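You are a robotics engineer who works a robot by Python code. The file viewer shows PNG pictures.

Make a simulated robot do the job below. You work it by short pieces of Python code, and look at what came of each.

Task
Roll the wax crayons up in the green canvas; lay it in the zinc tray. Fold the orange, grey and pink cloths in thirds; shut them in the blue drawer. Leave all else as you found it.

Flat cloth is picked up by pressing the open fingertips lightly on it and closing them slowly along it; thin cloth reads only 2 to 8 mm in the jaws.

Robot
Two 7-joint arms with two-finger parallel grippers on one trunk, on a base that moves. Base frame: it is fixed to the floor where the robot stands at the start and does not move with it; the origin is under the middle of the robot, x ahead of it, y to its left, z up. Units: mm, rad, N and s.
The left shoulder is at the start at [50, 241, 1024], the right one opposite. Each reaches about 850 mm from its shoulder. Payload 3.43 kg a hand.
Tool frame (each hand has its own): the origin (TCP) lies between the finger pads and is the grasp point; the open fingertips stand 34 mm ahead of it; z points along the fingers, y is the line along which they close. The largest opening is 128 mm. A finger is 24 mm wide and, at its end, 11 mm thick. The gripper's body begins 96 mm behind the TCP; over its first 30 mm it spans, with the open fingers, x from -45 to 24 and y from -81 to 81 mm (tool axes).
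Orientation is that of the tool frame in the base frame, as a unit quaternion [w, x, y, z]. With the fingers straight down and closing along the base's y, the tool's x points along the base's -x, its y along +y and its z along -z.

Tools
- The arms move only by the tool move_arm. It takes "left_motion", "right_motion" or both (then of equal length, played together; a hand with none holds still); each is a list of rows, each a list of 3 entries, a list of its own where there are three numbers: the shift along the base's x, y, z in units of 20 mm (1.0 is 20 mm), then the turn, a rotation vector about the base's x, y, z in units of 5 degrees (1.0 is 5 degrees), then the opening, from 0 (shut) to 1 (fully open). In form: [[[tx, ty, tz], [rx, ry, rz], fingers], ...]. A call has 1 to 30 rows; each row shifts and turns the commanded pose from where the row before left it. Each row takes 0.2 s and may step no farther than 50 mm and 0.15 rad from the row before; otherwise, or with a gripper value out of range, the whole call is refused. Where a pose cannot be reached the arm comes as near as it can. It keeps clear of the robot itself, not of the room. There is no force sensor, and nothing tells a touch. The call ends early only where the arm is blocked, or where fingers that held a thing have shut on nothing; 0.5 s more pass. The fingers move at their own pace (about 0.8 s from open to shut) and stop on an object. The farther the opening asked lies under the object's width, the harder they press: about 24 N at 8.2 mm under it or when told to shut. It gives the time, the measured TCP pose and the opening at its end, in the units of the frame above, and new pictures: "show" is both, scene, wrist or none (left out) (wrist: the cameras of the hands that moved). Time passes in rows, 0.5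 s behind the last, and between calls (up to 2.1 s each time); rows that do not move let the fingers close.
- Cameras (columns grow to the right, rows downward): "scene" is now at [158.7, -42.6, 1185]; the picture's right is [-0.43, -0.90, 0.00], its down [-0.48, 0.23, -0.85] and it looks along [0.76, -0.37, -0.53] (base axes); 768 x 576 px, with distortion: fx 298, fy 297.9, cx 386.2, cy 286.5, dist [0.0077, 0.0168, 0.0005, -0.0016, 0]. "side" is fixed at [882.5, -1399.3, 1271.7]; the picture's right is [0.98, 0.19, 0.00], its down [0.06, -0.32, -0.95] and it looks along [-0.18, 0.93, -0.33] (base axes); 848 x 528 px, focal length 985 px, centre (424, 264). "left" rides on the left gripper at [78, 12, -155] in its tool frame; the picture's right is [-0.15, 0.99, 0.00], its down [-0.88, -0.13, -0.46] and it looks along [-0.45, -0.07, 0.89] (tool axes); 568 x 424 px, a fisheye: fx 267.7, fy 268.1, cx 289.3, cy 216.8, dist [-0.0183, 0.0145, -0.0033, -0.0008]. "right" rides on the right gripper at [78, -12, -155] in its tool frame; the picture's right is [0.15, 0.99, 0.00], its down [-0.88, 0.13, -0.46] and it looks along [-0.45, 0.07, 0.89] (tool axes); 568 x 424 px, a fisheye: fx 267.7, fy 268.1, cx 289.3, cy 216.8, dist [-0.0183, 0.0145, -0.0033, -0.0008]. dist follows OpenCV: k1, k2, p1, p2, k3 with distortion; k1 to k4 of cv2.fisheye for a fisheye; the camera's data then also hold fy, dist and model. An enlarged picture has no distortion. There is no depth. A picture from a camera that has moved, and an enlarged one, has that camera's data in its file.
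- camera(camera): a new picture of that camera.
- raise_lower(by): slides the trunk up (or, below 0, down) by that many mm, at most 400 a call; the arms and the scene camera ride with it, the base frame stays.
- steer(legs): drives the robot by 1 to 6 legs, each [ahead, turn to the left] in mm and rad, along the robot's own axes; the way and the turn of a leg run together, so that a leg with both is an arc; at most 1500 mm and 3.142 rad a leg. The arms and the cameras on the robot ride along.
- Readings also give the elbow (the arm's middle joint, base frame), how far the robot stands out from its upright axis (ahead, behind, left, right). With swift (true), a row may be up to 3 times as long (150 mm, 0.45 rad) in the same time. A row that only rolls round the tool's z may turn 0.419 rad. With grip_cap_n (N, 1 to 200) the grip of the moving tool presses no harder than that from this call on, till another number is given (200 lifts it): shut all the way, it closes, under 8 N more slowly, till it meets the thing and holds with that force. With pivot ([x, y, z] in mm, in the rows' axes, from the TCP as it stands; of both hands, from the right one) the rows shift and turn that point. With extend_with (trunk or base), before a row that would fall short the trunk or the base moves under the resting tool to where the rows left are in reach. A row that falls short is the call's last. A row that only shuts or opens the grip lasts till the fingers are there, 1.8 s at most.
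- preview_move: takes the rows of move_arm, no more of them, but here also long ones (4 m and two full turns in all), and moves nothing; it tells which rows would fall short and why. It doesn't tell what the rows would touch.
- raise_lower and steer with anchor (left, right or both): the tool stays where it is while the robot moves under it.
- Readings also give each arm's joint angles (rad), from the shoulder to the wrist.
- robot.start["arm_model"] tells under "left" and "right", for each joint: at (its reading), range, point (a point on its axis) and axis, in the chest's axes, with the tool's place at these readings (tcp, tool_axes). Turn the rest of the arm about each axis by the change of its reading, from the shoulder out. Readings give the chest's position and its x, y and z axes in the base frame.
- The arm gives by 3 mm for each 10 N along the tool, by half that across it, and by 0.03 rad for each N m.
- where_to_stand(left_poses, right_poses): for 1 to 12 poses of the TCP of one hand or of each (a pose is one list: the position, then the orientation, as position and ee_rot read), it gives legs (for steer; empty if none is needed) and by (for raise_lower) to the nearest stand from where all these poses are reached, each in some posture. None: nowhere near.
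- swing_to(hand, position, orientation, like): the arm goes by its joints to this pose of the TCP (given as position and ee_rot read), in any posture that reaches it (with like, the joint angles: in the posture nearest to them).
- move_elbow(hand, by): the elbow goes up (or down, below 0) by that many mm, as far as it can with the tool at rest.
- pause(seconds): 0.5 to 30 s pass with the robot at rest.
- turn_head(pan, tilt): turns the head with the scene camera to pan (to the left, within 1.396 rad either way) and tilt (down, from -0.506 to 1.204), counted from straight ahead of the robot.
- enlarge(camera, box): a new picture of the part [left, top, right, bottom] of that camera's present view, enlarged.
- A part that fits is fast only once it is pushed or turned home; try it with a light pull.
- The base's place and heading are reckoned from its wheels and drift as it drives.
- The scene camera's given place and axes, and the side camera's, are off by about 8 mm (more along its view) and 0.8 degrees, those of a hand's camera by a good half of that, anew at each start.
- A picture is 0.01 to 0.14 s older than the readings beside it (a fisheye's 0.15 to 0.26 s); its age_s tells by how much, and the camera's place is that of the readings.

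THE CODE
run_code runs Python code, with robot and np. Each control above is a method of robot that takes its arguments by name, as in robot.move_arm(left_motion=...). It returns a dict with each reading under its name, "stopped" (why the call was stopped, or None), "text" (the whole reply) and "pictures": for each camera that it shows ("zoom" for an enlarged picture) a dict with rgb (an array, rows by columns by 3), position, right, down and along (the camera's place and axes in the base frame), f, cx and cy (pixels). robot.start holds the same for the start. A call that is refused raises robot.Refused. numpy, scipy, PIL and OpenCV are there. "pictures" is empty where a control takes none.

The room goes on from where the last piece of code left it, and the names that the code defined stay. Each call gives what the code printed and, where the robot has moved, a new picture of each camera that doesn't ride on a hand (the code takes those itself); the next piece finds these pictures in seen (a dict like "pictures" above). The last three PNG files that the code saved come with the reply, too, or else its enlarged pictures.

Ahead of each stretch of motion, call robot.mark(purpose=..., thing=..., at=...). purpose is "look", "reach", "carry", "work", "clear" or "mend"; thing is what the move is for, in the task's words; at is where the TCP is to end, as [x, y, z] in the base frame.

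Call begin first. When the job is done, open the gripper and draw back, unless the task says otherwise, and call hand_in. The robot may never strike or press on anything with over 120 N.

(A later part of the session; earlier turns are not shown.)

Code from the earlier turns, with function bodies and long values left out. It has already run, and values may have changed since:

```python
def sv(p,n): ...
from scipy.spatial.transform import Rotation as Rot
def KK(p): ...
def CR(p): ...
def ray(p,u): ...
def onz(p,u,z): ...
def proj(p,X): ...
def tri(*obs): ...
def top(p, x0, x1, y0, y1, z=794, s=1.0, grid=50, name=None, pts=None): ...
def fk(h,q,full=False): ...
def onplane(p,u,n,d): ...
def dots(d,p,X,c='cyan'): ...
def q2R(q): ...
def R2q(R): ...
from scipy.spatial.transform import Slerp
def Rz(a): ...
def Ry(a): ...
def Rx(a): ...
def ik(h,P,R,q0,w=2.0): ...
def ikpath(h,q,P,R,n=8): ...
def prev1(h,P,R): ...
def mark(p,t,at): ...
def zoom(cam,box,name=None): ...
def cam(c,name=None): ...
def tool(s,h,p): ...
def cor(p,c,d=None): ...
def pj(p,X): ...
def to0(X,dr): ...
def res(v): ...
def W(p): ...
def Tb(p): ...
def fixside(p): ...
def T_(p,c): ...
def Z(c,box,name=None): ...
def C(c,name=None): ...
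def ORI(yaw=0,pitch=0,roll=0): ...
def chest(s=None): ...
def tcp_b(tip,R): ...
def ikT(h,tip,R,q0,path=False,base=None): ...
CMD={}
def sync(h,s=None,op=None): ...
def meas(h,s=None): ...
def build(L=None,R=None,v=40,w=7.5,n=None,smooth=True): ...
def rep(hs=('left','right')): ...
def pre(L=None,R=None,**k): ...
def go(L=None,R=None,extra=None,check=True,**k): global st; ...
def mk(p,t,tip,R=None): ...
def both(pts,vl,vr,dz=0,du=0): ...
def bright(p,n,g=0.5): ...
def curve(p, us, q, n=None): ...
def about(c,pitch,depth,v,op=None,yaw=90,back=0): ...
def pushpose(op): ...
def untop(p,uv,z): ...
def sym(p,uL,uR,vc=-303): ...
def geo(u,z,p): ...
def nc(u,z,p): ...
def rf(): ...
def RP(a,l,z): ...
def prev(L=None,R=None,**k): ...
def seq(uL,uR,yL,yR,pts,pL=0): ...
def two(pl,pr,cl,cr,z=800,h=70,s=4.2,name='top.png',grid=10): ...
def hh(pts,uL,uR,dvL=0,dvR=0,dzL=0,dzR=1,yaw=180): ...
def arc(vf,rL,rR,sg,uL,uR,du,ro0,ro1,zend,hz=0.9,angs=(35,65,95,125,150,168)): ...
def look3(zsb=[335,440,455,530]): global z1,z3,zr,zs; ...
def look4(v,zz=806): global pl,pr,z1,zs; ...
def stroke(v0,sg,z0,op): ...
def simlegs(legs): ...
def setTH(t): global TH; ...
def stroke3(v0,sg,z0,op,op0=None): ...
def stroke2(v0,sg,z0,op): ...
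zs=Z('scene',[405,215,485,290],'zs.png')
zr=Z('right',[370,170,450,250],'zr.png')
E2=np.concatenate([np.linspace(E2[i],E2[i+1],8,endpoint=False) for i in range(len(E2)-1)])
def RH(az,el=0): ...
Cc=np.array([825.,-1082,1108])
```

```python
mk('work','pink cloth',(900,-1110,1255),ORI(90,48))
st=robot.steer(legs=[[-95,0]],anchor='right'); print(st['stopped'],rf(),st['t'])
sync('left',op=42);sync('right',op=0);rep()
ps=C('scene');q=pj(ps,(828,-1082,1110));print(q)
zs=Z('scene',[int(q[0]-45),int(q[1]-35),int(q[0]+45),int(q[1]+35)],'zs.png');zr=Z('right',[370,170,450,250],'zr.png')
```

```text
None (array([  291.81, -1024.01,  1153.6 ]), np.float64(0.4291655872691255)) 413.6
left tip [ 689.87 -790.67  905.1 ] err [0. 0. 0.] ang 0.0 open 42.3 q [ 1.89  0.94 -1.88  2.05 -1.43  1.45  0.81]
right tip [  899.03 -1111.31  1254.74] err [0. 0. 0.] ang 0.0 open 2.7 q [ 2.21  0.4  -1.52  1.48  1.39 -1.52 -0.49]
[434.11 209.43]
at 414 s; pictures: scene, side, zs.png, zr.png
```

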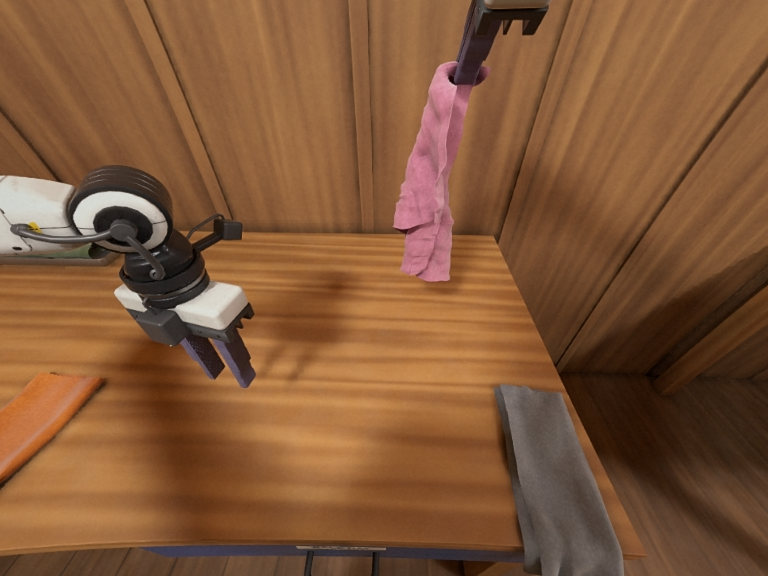

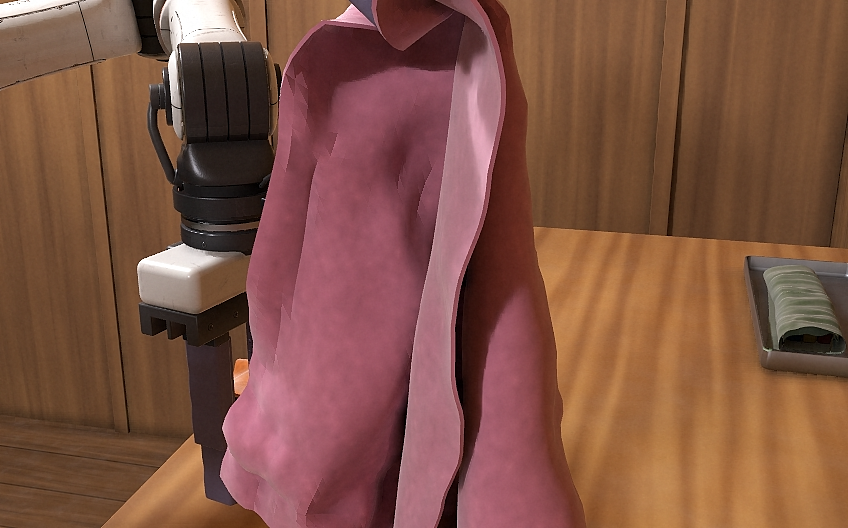

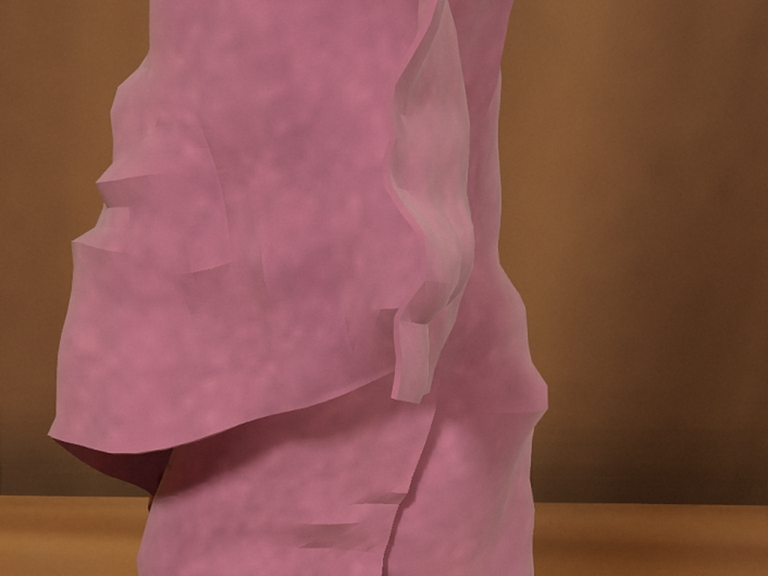

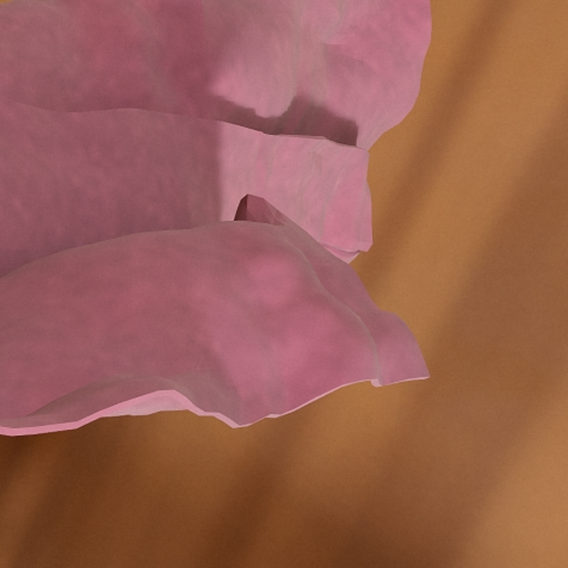

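```python
Cn=tri((zs,(392,399)),(zr,(428,377)));print(Cn)
Cc=Cn[0]+[2,-1,17];Rg=RH(-43)
mid=Slerp([0,1],Rot.from_matrix([CMD['left'][1],Rg]))(0.55).as_matrix()
mk('reach','pink cloth',Cc-25*Rg[:,2],Rg)
go(L=[((765,-905,1005),mid,44),(Cc-25*Rg[:,2],Rg,44)],w=8)
zl=Z('left',[190,60,400,270],'zl.png');zs=Z('scene',[370,160,490,250],'zs.png');zr=Z('right',[360,160,480,280],'zr.png')
```

```text
(array([  821.12, -1083.5 ,  1094.07]), array([0.93, 0.93]))
13 rows: every row is in reach
left tip [  804.79 -1067.17  1111.52] err [-0.04  0.28  0.45] ang 0.1 open 42.3 q [ 0.6   0.42 -0.71  2.29 -2.86  0.84  0.5 ]
at 418 s; pictures: scene, side, zl.png, zs.png, zr.png
```

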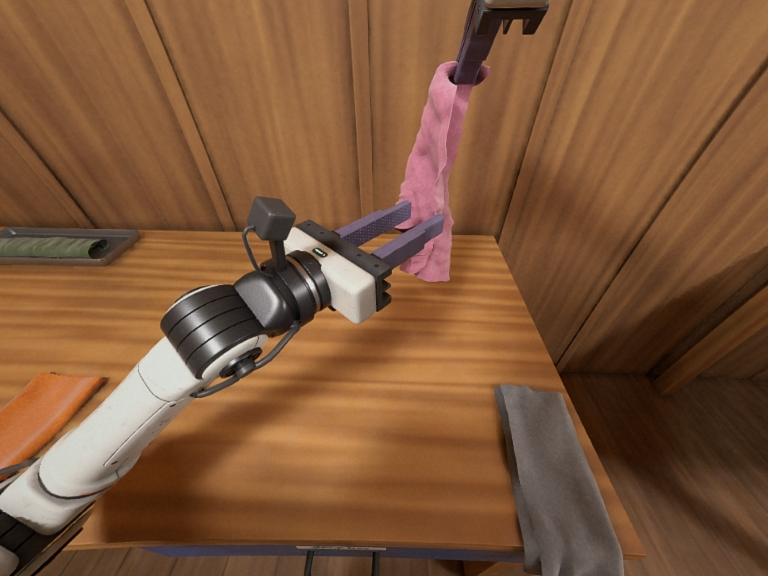

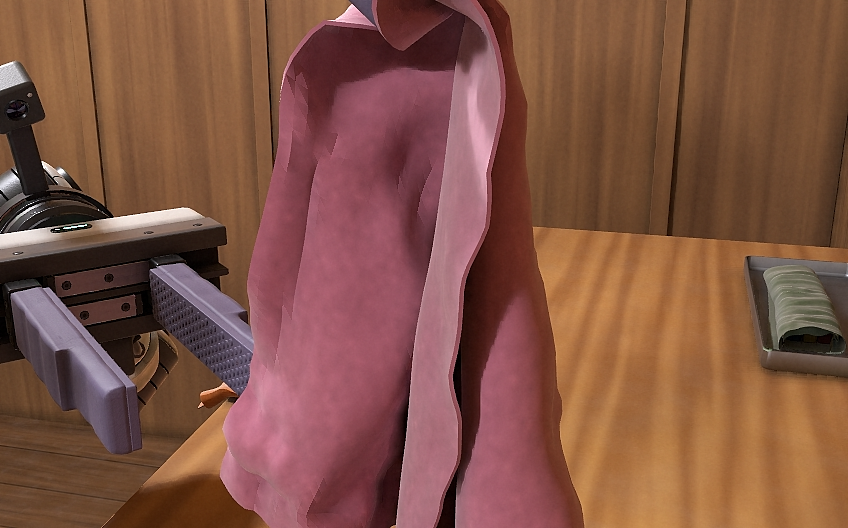

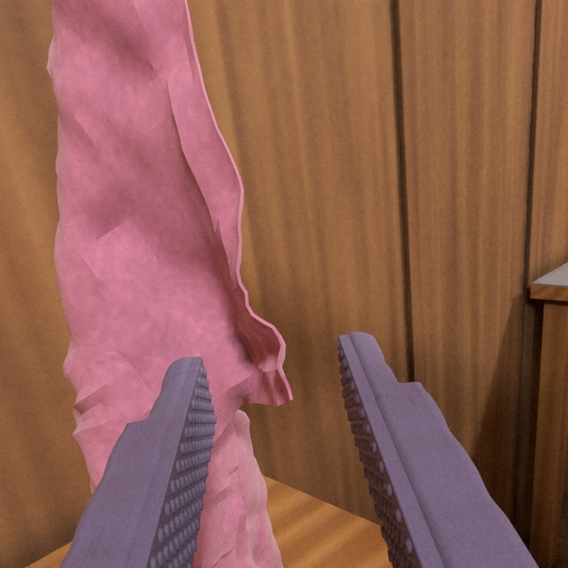

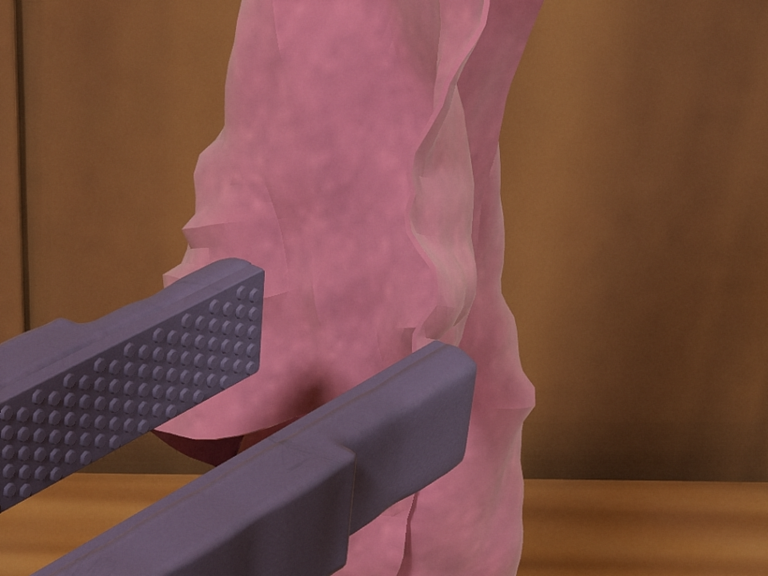

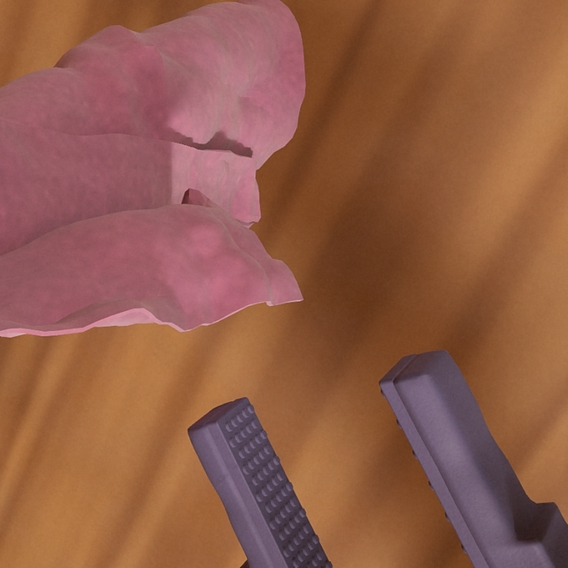

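```python
X,e=tri((zl,(292,400)),(zr,(303,300)));print(X,e,(X-meas('left')[0])@Rg)
X2,e=tri((zl,(280,342)),(zr,(268,302)));print(X2,e,(X2-meas('left')[0])@Rg)
G=Cc+21*Rg[:,2]+[0,0,1]
mk('work','pink cloth',G,Rg)
go(L=[(G,Rg,38),(G,Rg,0),(G,Rg,0)],n=[4,5,1])
zl=Z('left',[190,60,400,270],'zl.png');zs=Z('scene',[370,160,490,250],'zs.png');zr=Z('right',[360,160,480,280],'zr.png')
```

```text
[  820.17 -1083.78  1093.49] [1.79 1.79] [-18.03   1.66  22.58]
[  824.38 -1086.5   1114.73] [1.18 1.18] [ 3.21  0.78 27.5 ]
10 rows: every row is in reach
left tip [  838.48 -1099.11  1112.05] err [ 0.01 -0.28 -0.02] ang 0.3 open 2.0 q [ 0.65  0.28 -0.73  2.13 -2.86  0.81  0.43]
at 421 s; pictures: scene, side, zl.png, zs.png, zr.png
```

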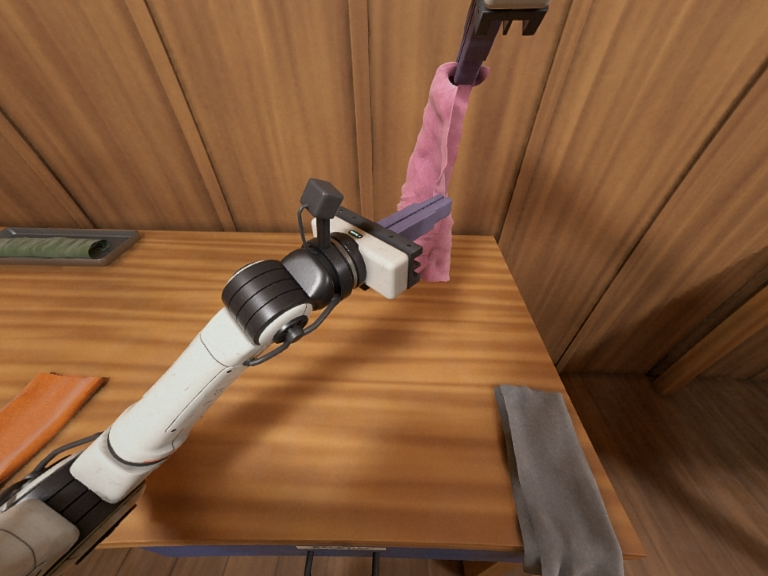

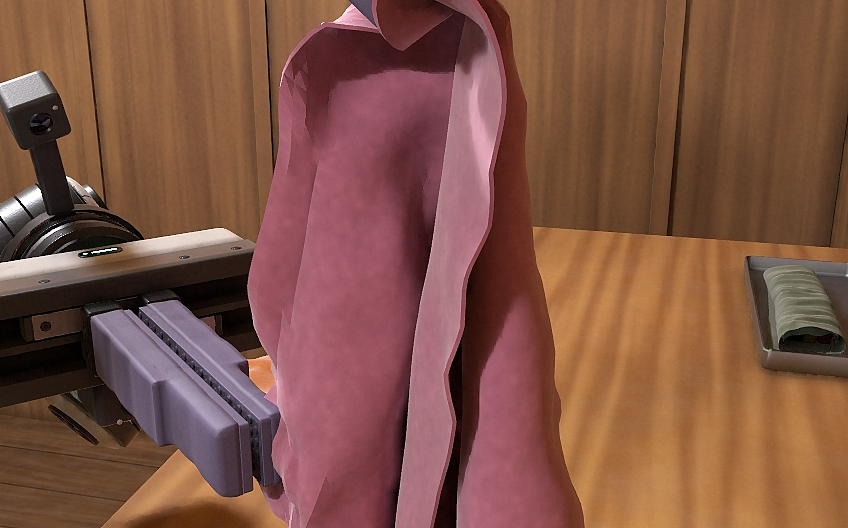

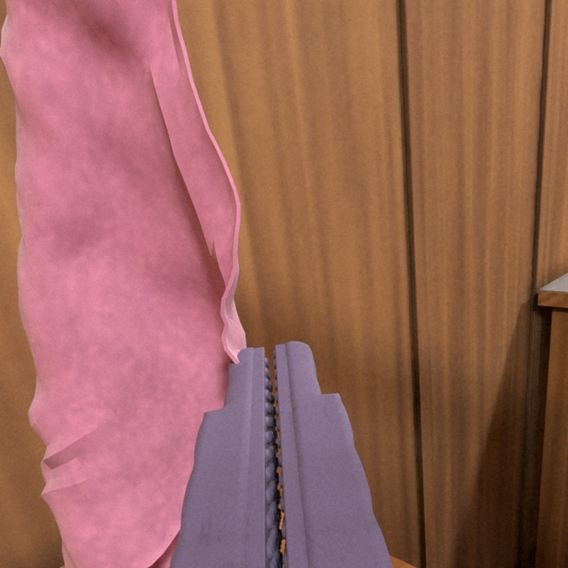

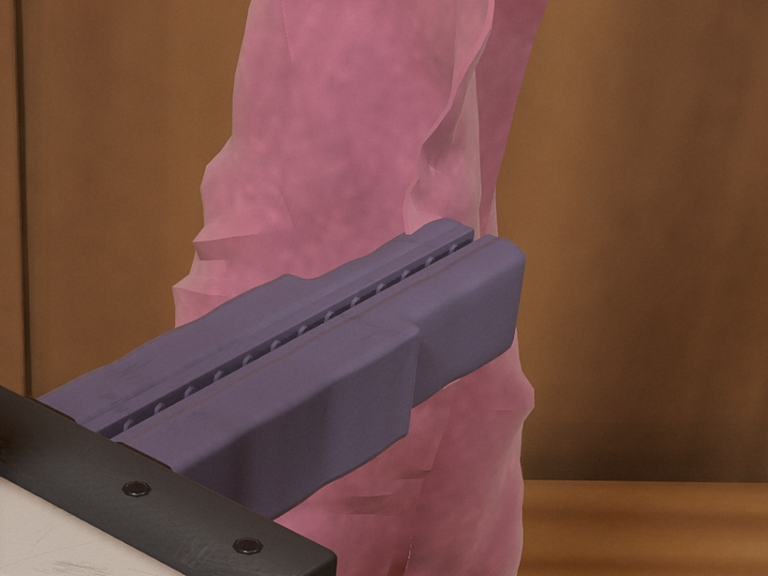

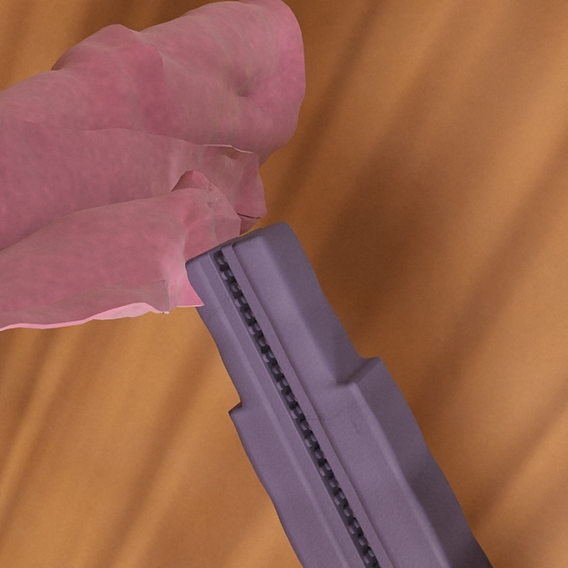

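```python
s_=robot.camera(camera='left');print(s_['text'][:900])
zl=Z('left',[245,150,335,240],'zl.png');zr=Z('right',[385,185,445,245],'zr.png');z1=Z('side',[190,370,400,528],'z1.png')
```

```text
taken
at 421 s; pictures: zl.png, zr.png, z1.png
```

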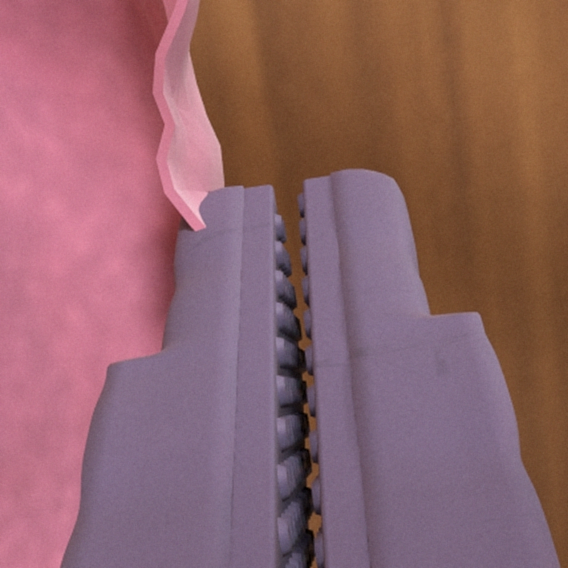

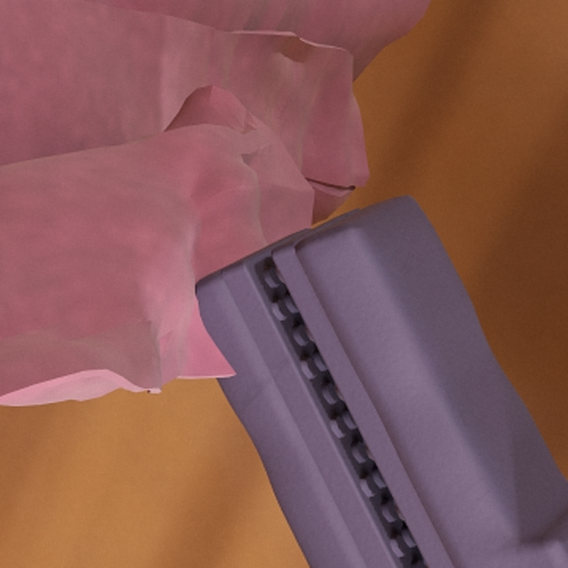

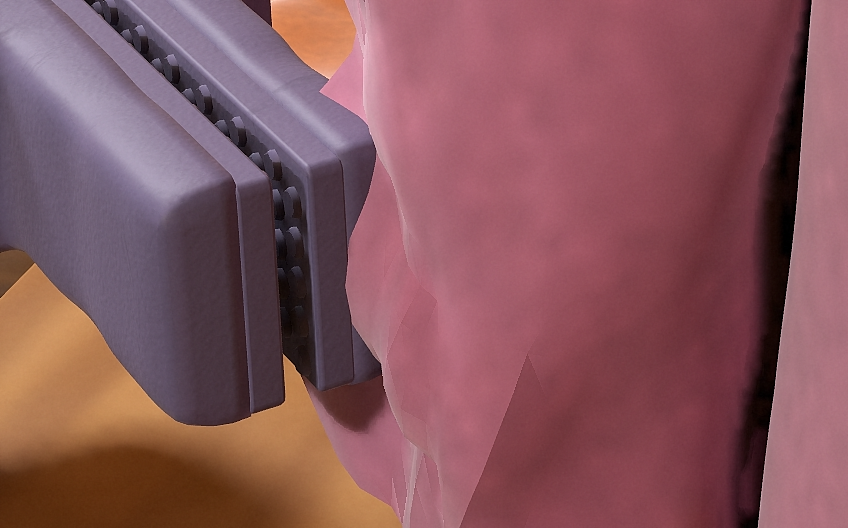

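```python
Re=ORI(90,45);sl=Slerp([0,1],Rot.from_matrix([Rg,Re]))
Lp=[((850,-1040,1120),sl(0.2).as_matrix(),0),((880,-960,1160),sl(0.6).as_matrix(),0),((895,-917,1205),Re,0)]
Rp=[((900,-1115,1245),ORI(90,48),0),((905,-1125,1215),ORI(90,46),0),((905,-1131,1190),Re,0)]
for a,b in zip(Lp,Rp): print(np.linalg.norm(np.array(a[0])-b[0]))
mk('work','pink cloth',Lp[-1][0],Re)
go(L=Lp,R=Rp,n=[4,6,6])
zs=Z('scene',[230,20,540,330],'zs.png')
```

```text
154.1103500742244
175.71283390805579
214.75800334329801
16 rows: every row is in reach
left tip [ 893.81 -921.62 1206.18] err [-1.19 -4.62  1.18] ang 1.1 open 2.0 q [ 1.81  0.39 -1.07  1.58 -2.07  1.79 -0.58]
right tip [  903.84 -1125.73  1190.79] err [-1.16  5.27  0.79] ang 0.9 open 2.6 q [ 2.11  0.49 -1.55  1.59  1.35 -1.47 -0.45]
at 425 s; pictures: scene, side, zs.png
```

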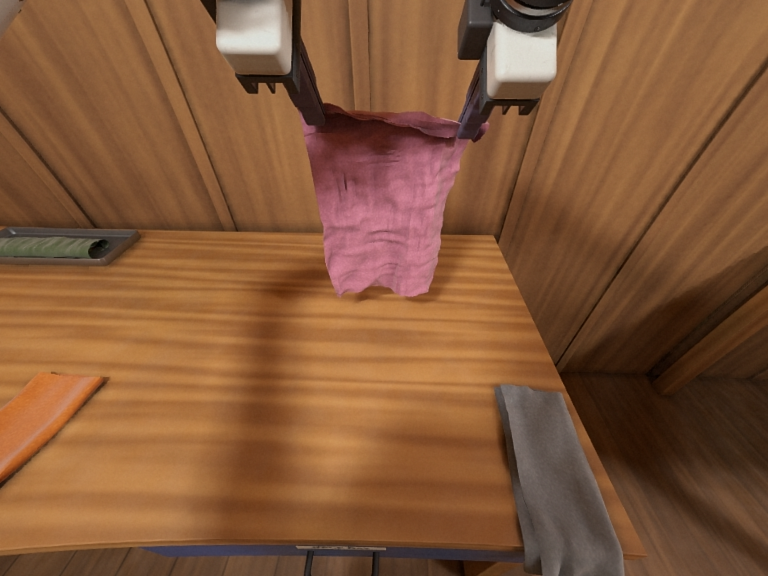

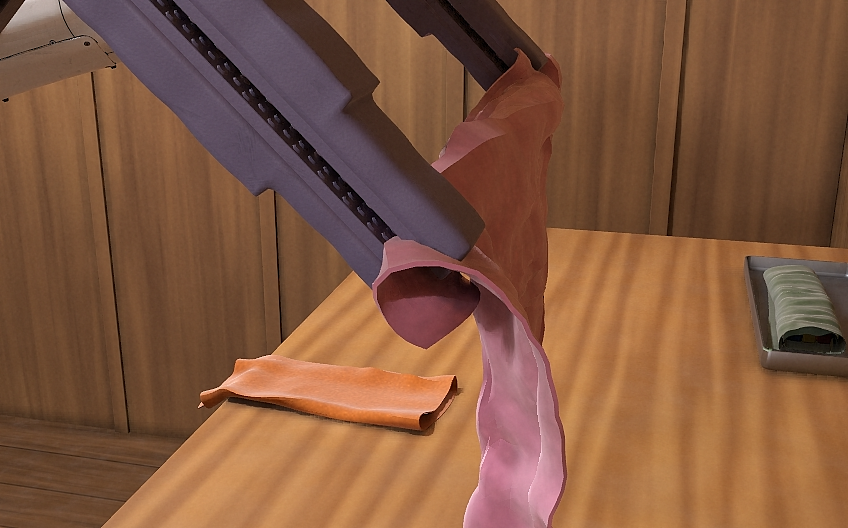

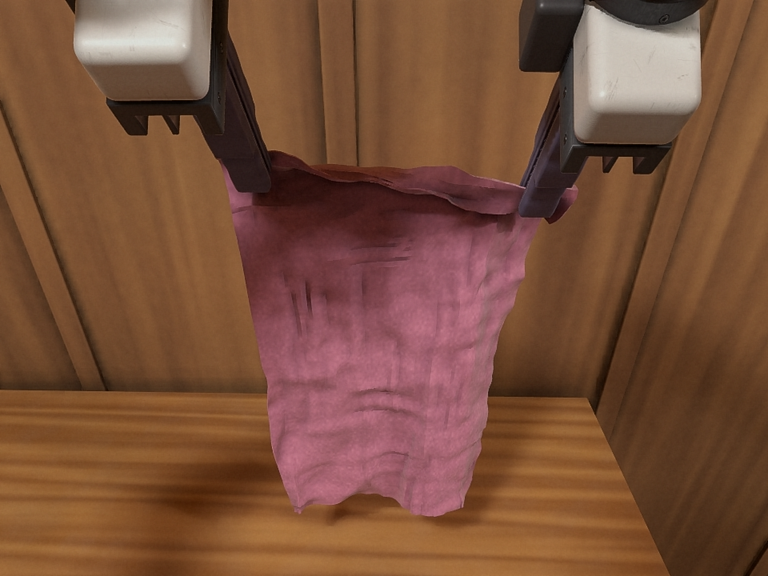

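```python
def ss(pts,vl=-925,vr=-1123,off=20):
    "side by side; the left hand holds nearer to the edge, so it leads by off along the cloth"
    L=[];R=[]
    for u,z,p,a,o in pts:
        d=off*np.array([-np.sin(np.radians(a)),0,np.cos(np.radians(a))])
        L.append((np.array([u,vl,z])+d/2,ORI(90,p),o));R.append((np.array([u,vr,z+1])-d/2,ORI(90,p),o))
    return dict(L=L,R=R)
pts=[(945,1185,44,0,0),(975,1140,38,0,0),(900,1075,28,15,0),(770,975,14,35,0),(665,880,4,55,0),(580,822,0,80,0)]
print(prev(**ss(pts)))
mk('carry','pink cloth',(570,-925,822),ORI(90))
go(**ss(pts),n=[3,3,4,5,5,4])
ps=C('scene');top(ps,520,1000,-1250,-800,z=802,s=2,grid=20,name='top.png');pl=C('left','left.png');pr=C('right','right.png')
```

```text
every row is in reach
24 rows: every row is in reach
left tip [ 570.01 -925.85  823.7 ] err [-0.14 -0.85 -0.04] ang 0.2 open 2.0 q [ 1.26  0.58 -1.51  2.33 -1.84  1.66  0.15]
right tip [  589.33 -1123.01   821.6 ] err [-0.52 -0.01  0.34] ang 0.3 open 2.6 q [ 1.58  0.58 -1.82  2.28  1.42 -1.38  0.14]
at 433 s; pictures: scene, side, top.png, left.png, right.png
```

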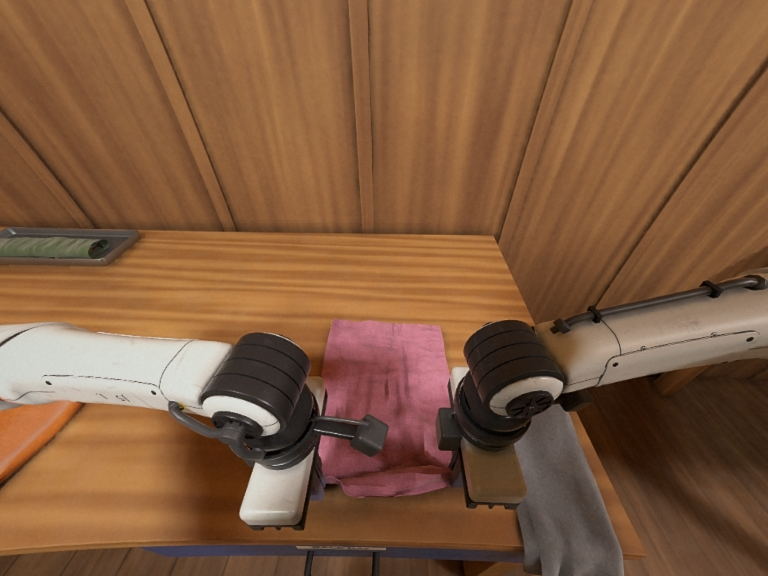

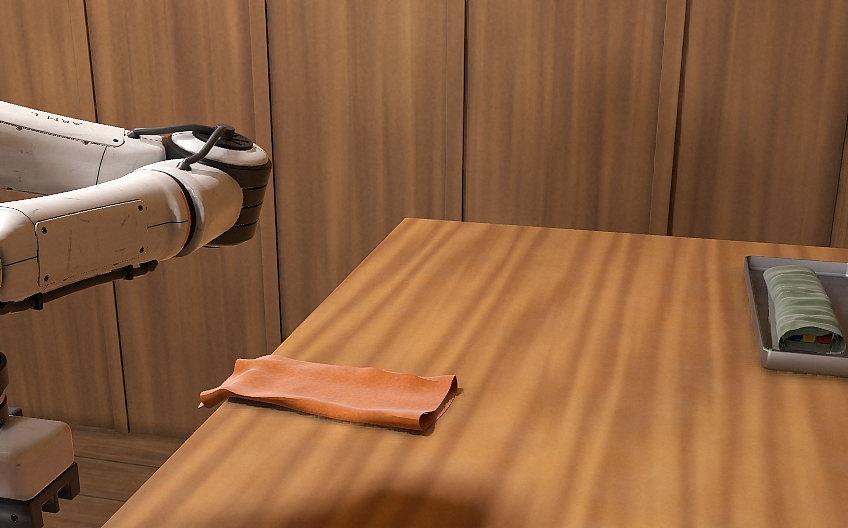

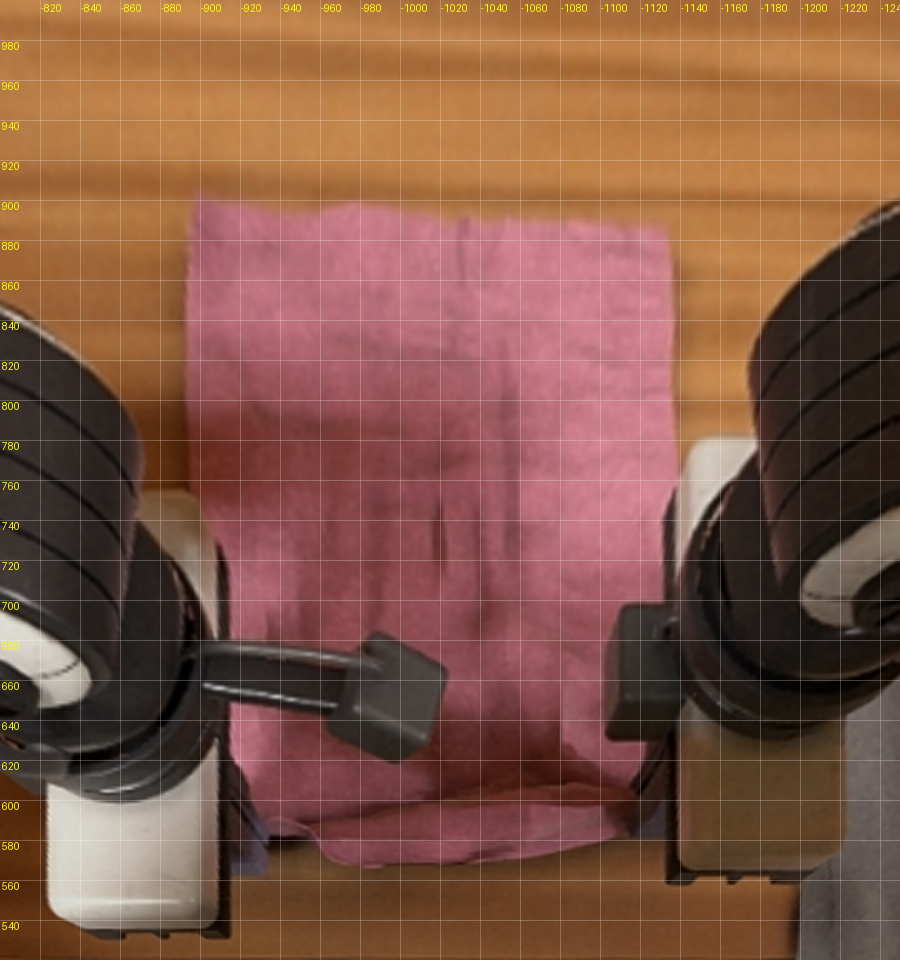

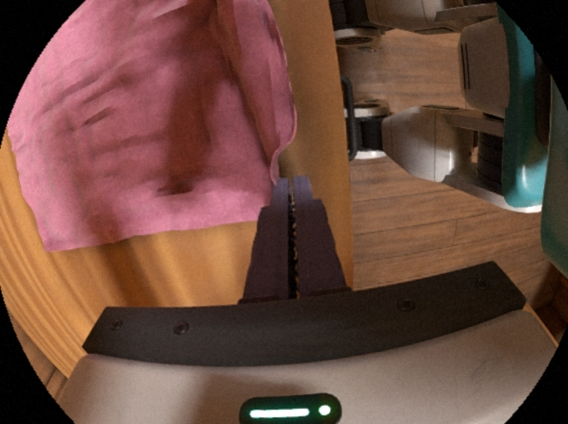

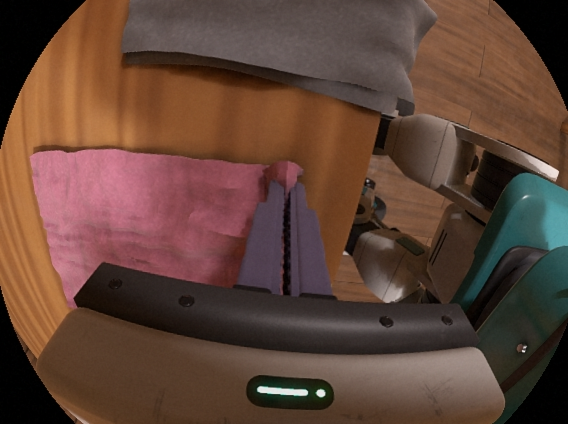

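```python
def arcu(u0,u1,v0,v1,z1,p0,p1,z0=803,hz=0.88,angs=(35,65,95,125,150,168),zs_=None):
    c=(u0+u1)/2;r=(u0-u1)/2;out=[]
    for a in angs:
        t=np.radians(a);f=a/180
        out.append(((c+r*np.cos(t),v0+(v1-v0)*f,max(z1+3,z0+hz*abs(r)*np.sin(t)+6*f)),ORI(90,p0+(p1-p0)*f),0))
    out.append(((u1,v1,z1),ORI(90,p1),0));return out
aL=arcu(570,755,-925,-915,812,0,-25);aR=arcu(589,712,-1122,-1110,810,0,-5)
print([round(float(np.linalg.norm(np.array(a[0])-b[0]))) for a,b in zip(aL,aR)])
mk('work','pink cloth',aL[-1][0],aL[-1][1])
go(L=aL,R=aR,n=[2]*7)
ps=C('scene');top(ps,600,950,-1200,-850,z=805,s=2.4,grid=20,name='top.png');pl=C('left','left.png');pr=C('right','right.png')
```

```text
[198, 198, 198, 199, 200, 200, 200]
14 rows: every row is in reach
left tip [ 754.49 -915.69  812.44] err [-0.51 -0.69  0.44] ang 0.3 open 2.0 q [ 1.36  0.25 -1.51  1.01 -1.45  1.78 -0.79]
right tip [  711.85 -1109.88   810.82] err [-0.15  0.12  0.82] ang 0.4 open 2.7 q [ 1.54  0.47 -1.77  1.73  1.59 -1.39 -0.31]
at 436 s; pictures: scene, side, top.png, left.png, right.png
```

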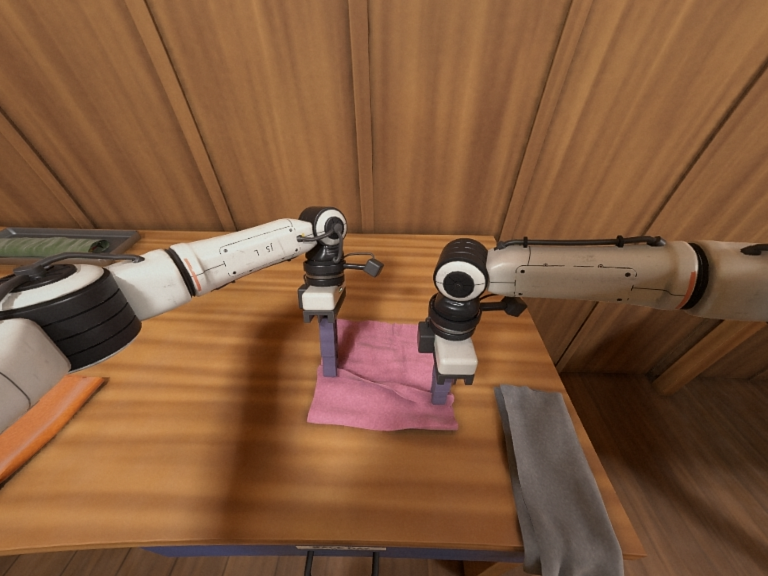

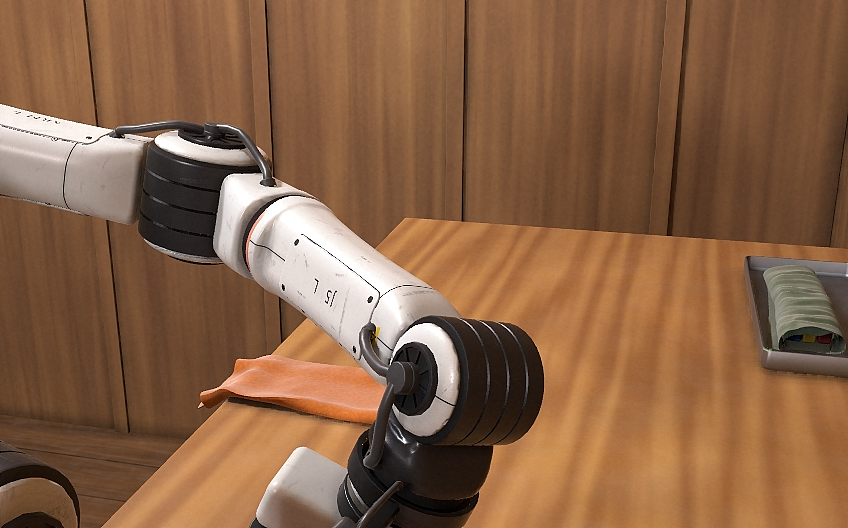

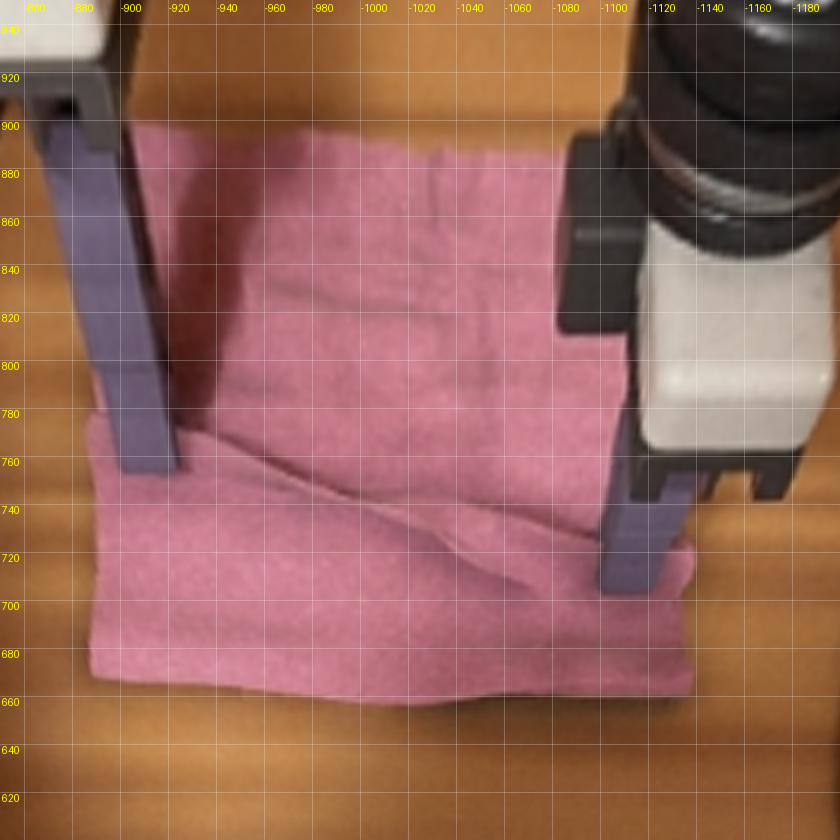

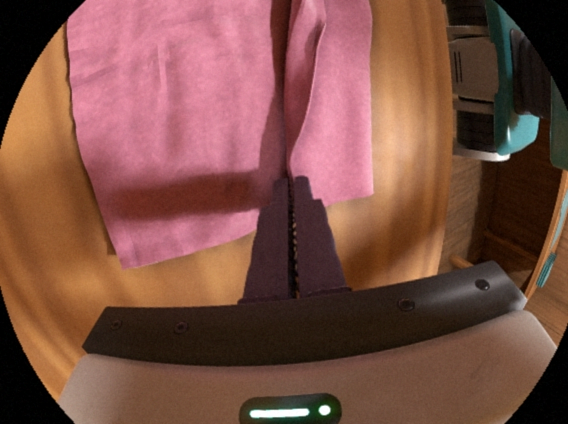

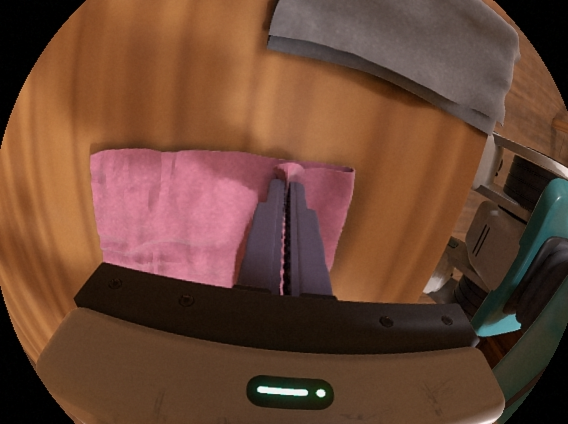

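```python
mk('work','pink cloth',(712,-1108,815),ORI(90))
go(R=[((713,-1110,815),ORI(90,-2),30),((712,-1108,815),ORI(90),62)],n=[2,2])
pr=C('right');top(pr,650,800,-1170,-1000,z=805,s=4.5,grid=10,name='top.png')
zr=Z('right',[205,105,375,275],'zr.png');zs=Z('scene',[340,345,480,450],'zs.png')
```

```text
4 rows: every row is in reach
right tip [  711.44 -1108.68   814.8 ] err [-0.56 -0.68 -0.2 ] ang 0.2 open 61.9 q [ 1.56  0.49 -1.78  1.82  1.51 -1.37 -0.23]
at 437 s; pictures: scene, side, top.png, zr.png, zs.png
```

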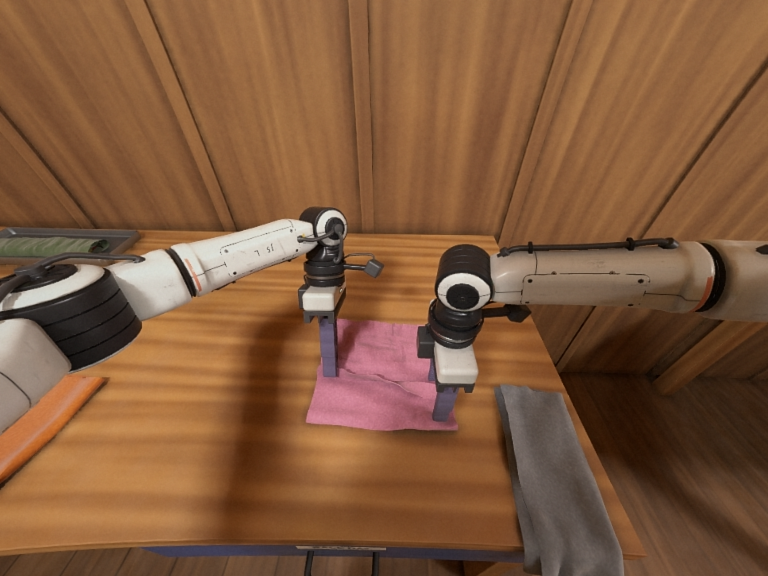

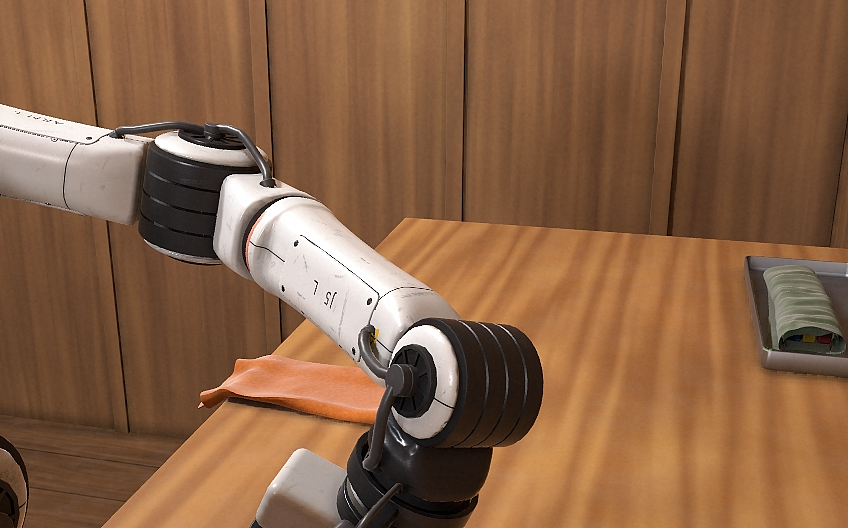

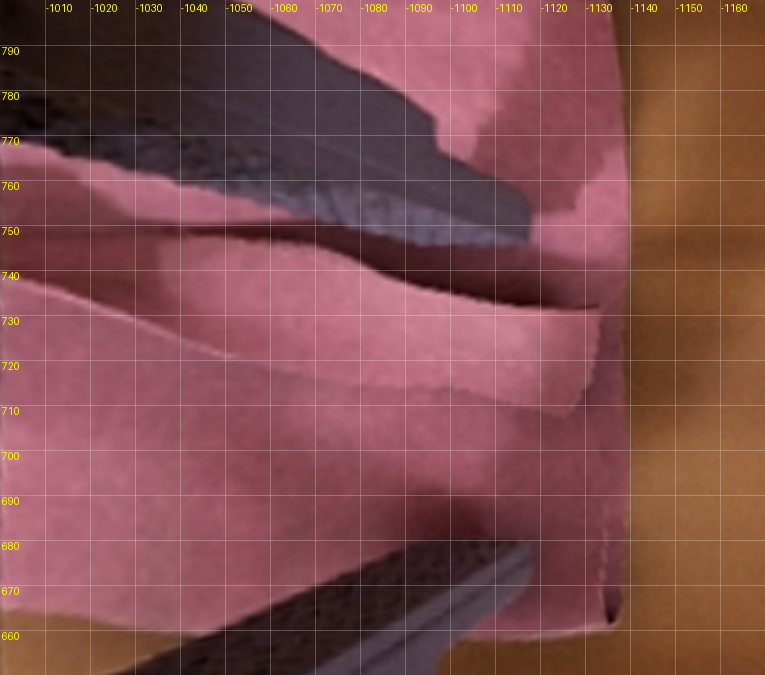

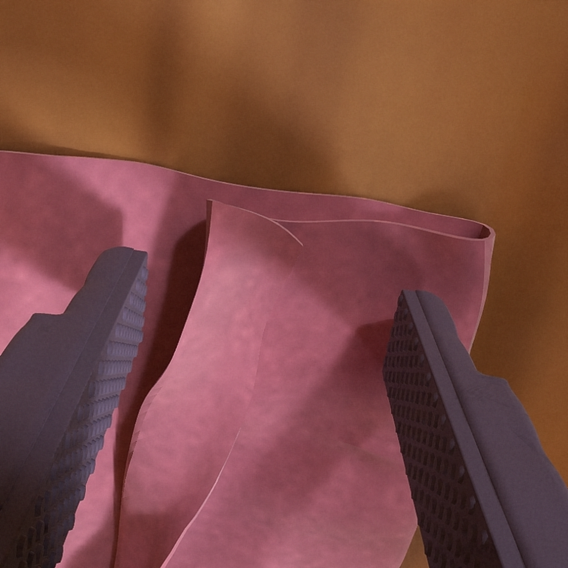

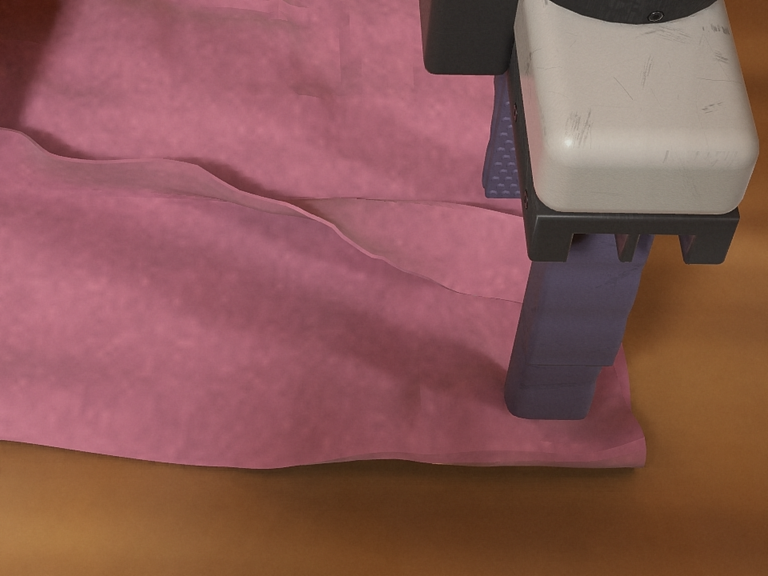

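```python
def ru(pts,v,dz=0): return [((u,v,z+dz),ORI(90),o) for u,z,ro,o in pts]
s=stroke2(711,1,804.2,62)
mk('work','pink cloth',(803,-1098,807),ORI(90))
Rl=ORI(90,-25)
go(R=ru(s,-1098),L=[None]*5+[((755,-915,812),Rl,0),((762,-915,814),Rl,16),((772,-915,818),Rl,30)],n=[3,3,1,1,1,2,2,2])
pr=C('right');pl=C('left');two(pl,pr,(760,-920),(760,-1095),z=804,h=70,s=4,grid=20,name='t2.png')
zs=Z('scene',[290,300,480,450],'zs.png')
ps=C('scene');top(ps,600,950,-1200,-850,z=804,s=2.4,grid=20,name='top.png')
```

```text
15 rows: every row is in reach
left tip [ 771.69 -915.61  817.81] err [-0.31 -0.61 -0.19] ang 0.3 open 30.3 q [ 1.37  0.18 -1.51  0.87 -1.46  1.8  -0.87]
right tip [  803.15 -1097.43   807.6 ] err [0.15 0.57 0.4 ] ang 0.3 open 61.9 q [ 1.51  0.33 -1.74  1.38  1.56 -1.37 -0.51]
at 440 s; pictures: scene, side, t2.png, zs.png, top.png
```

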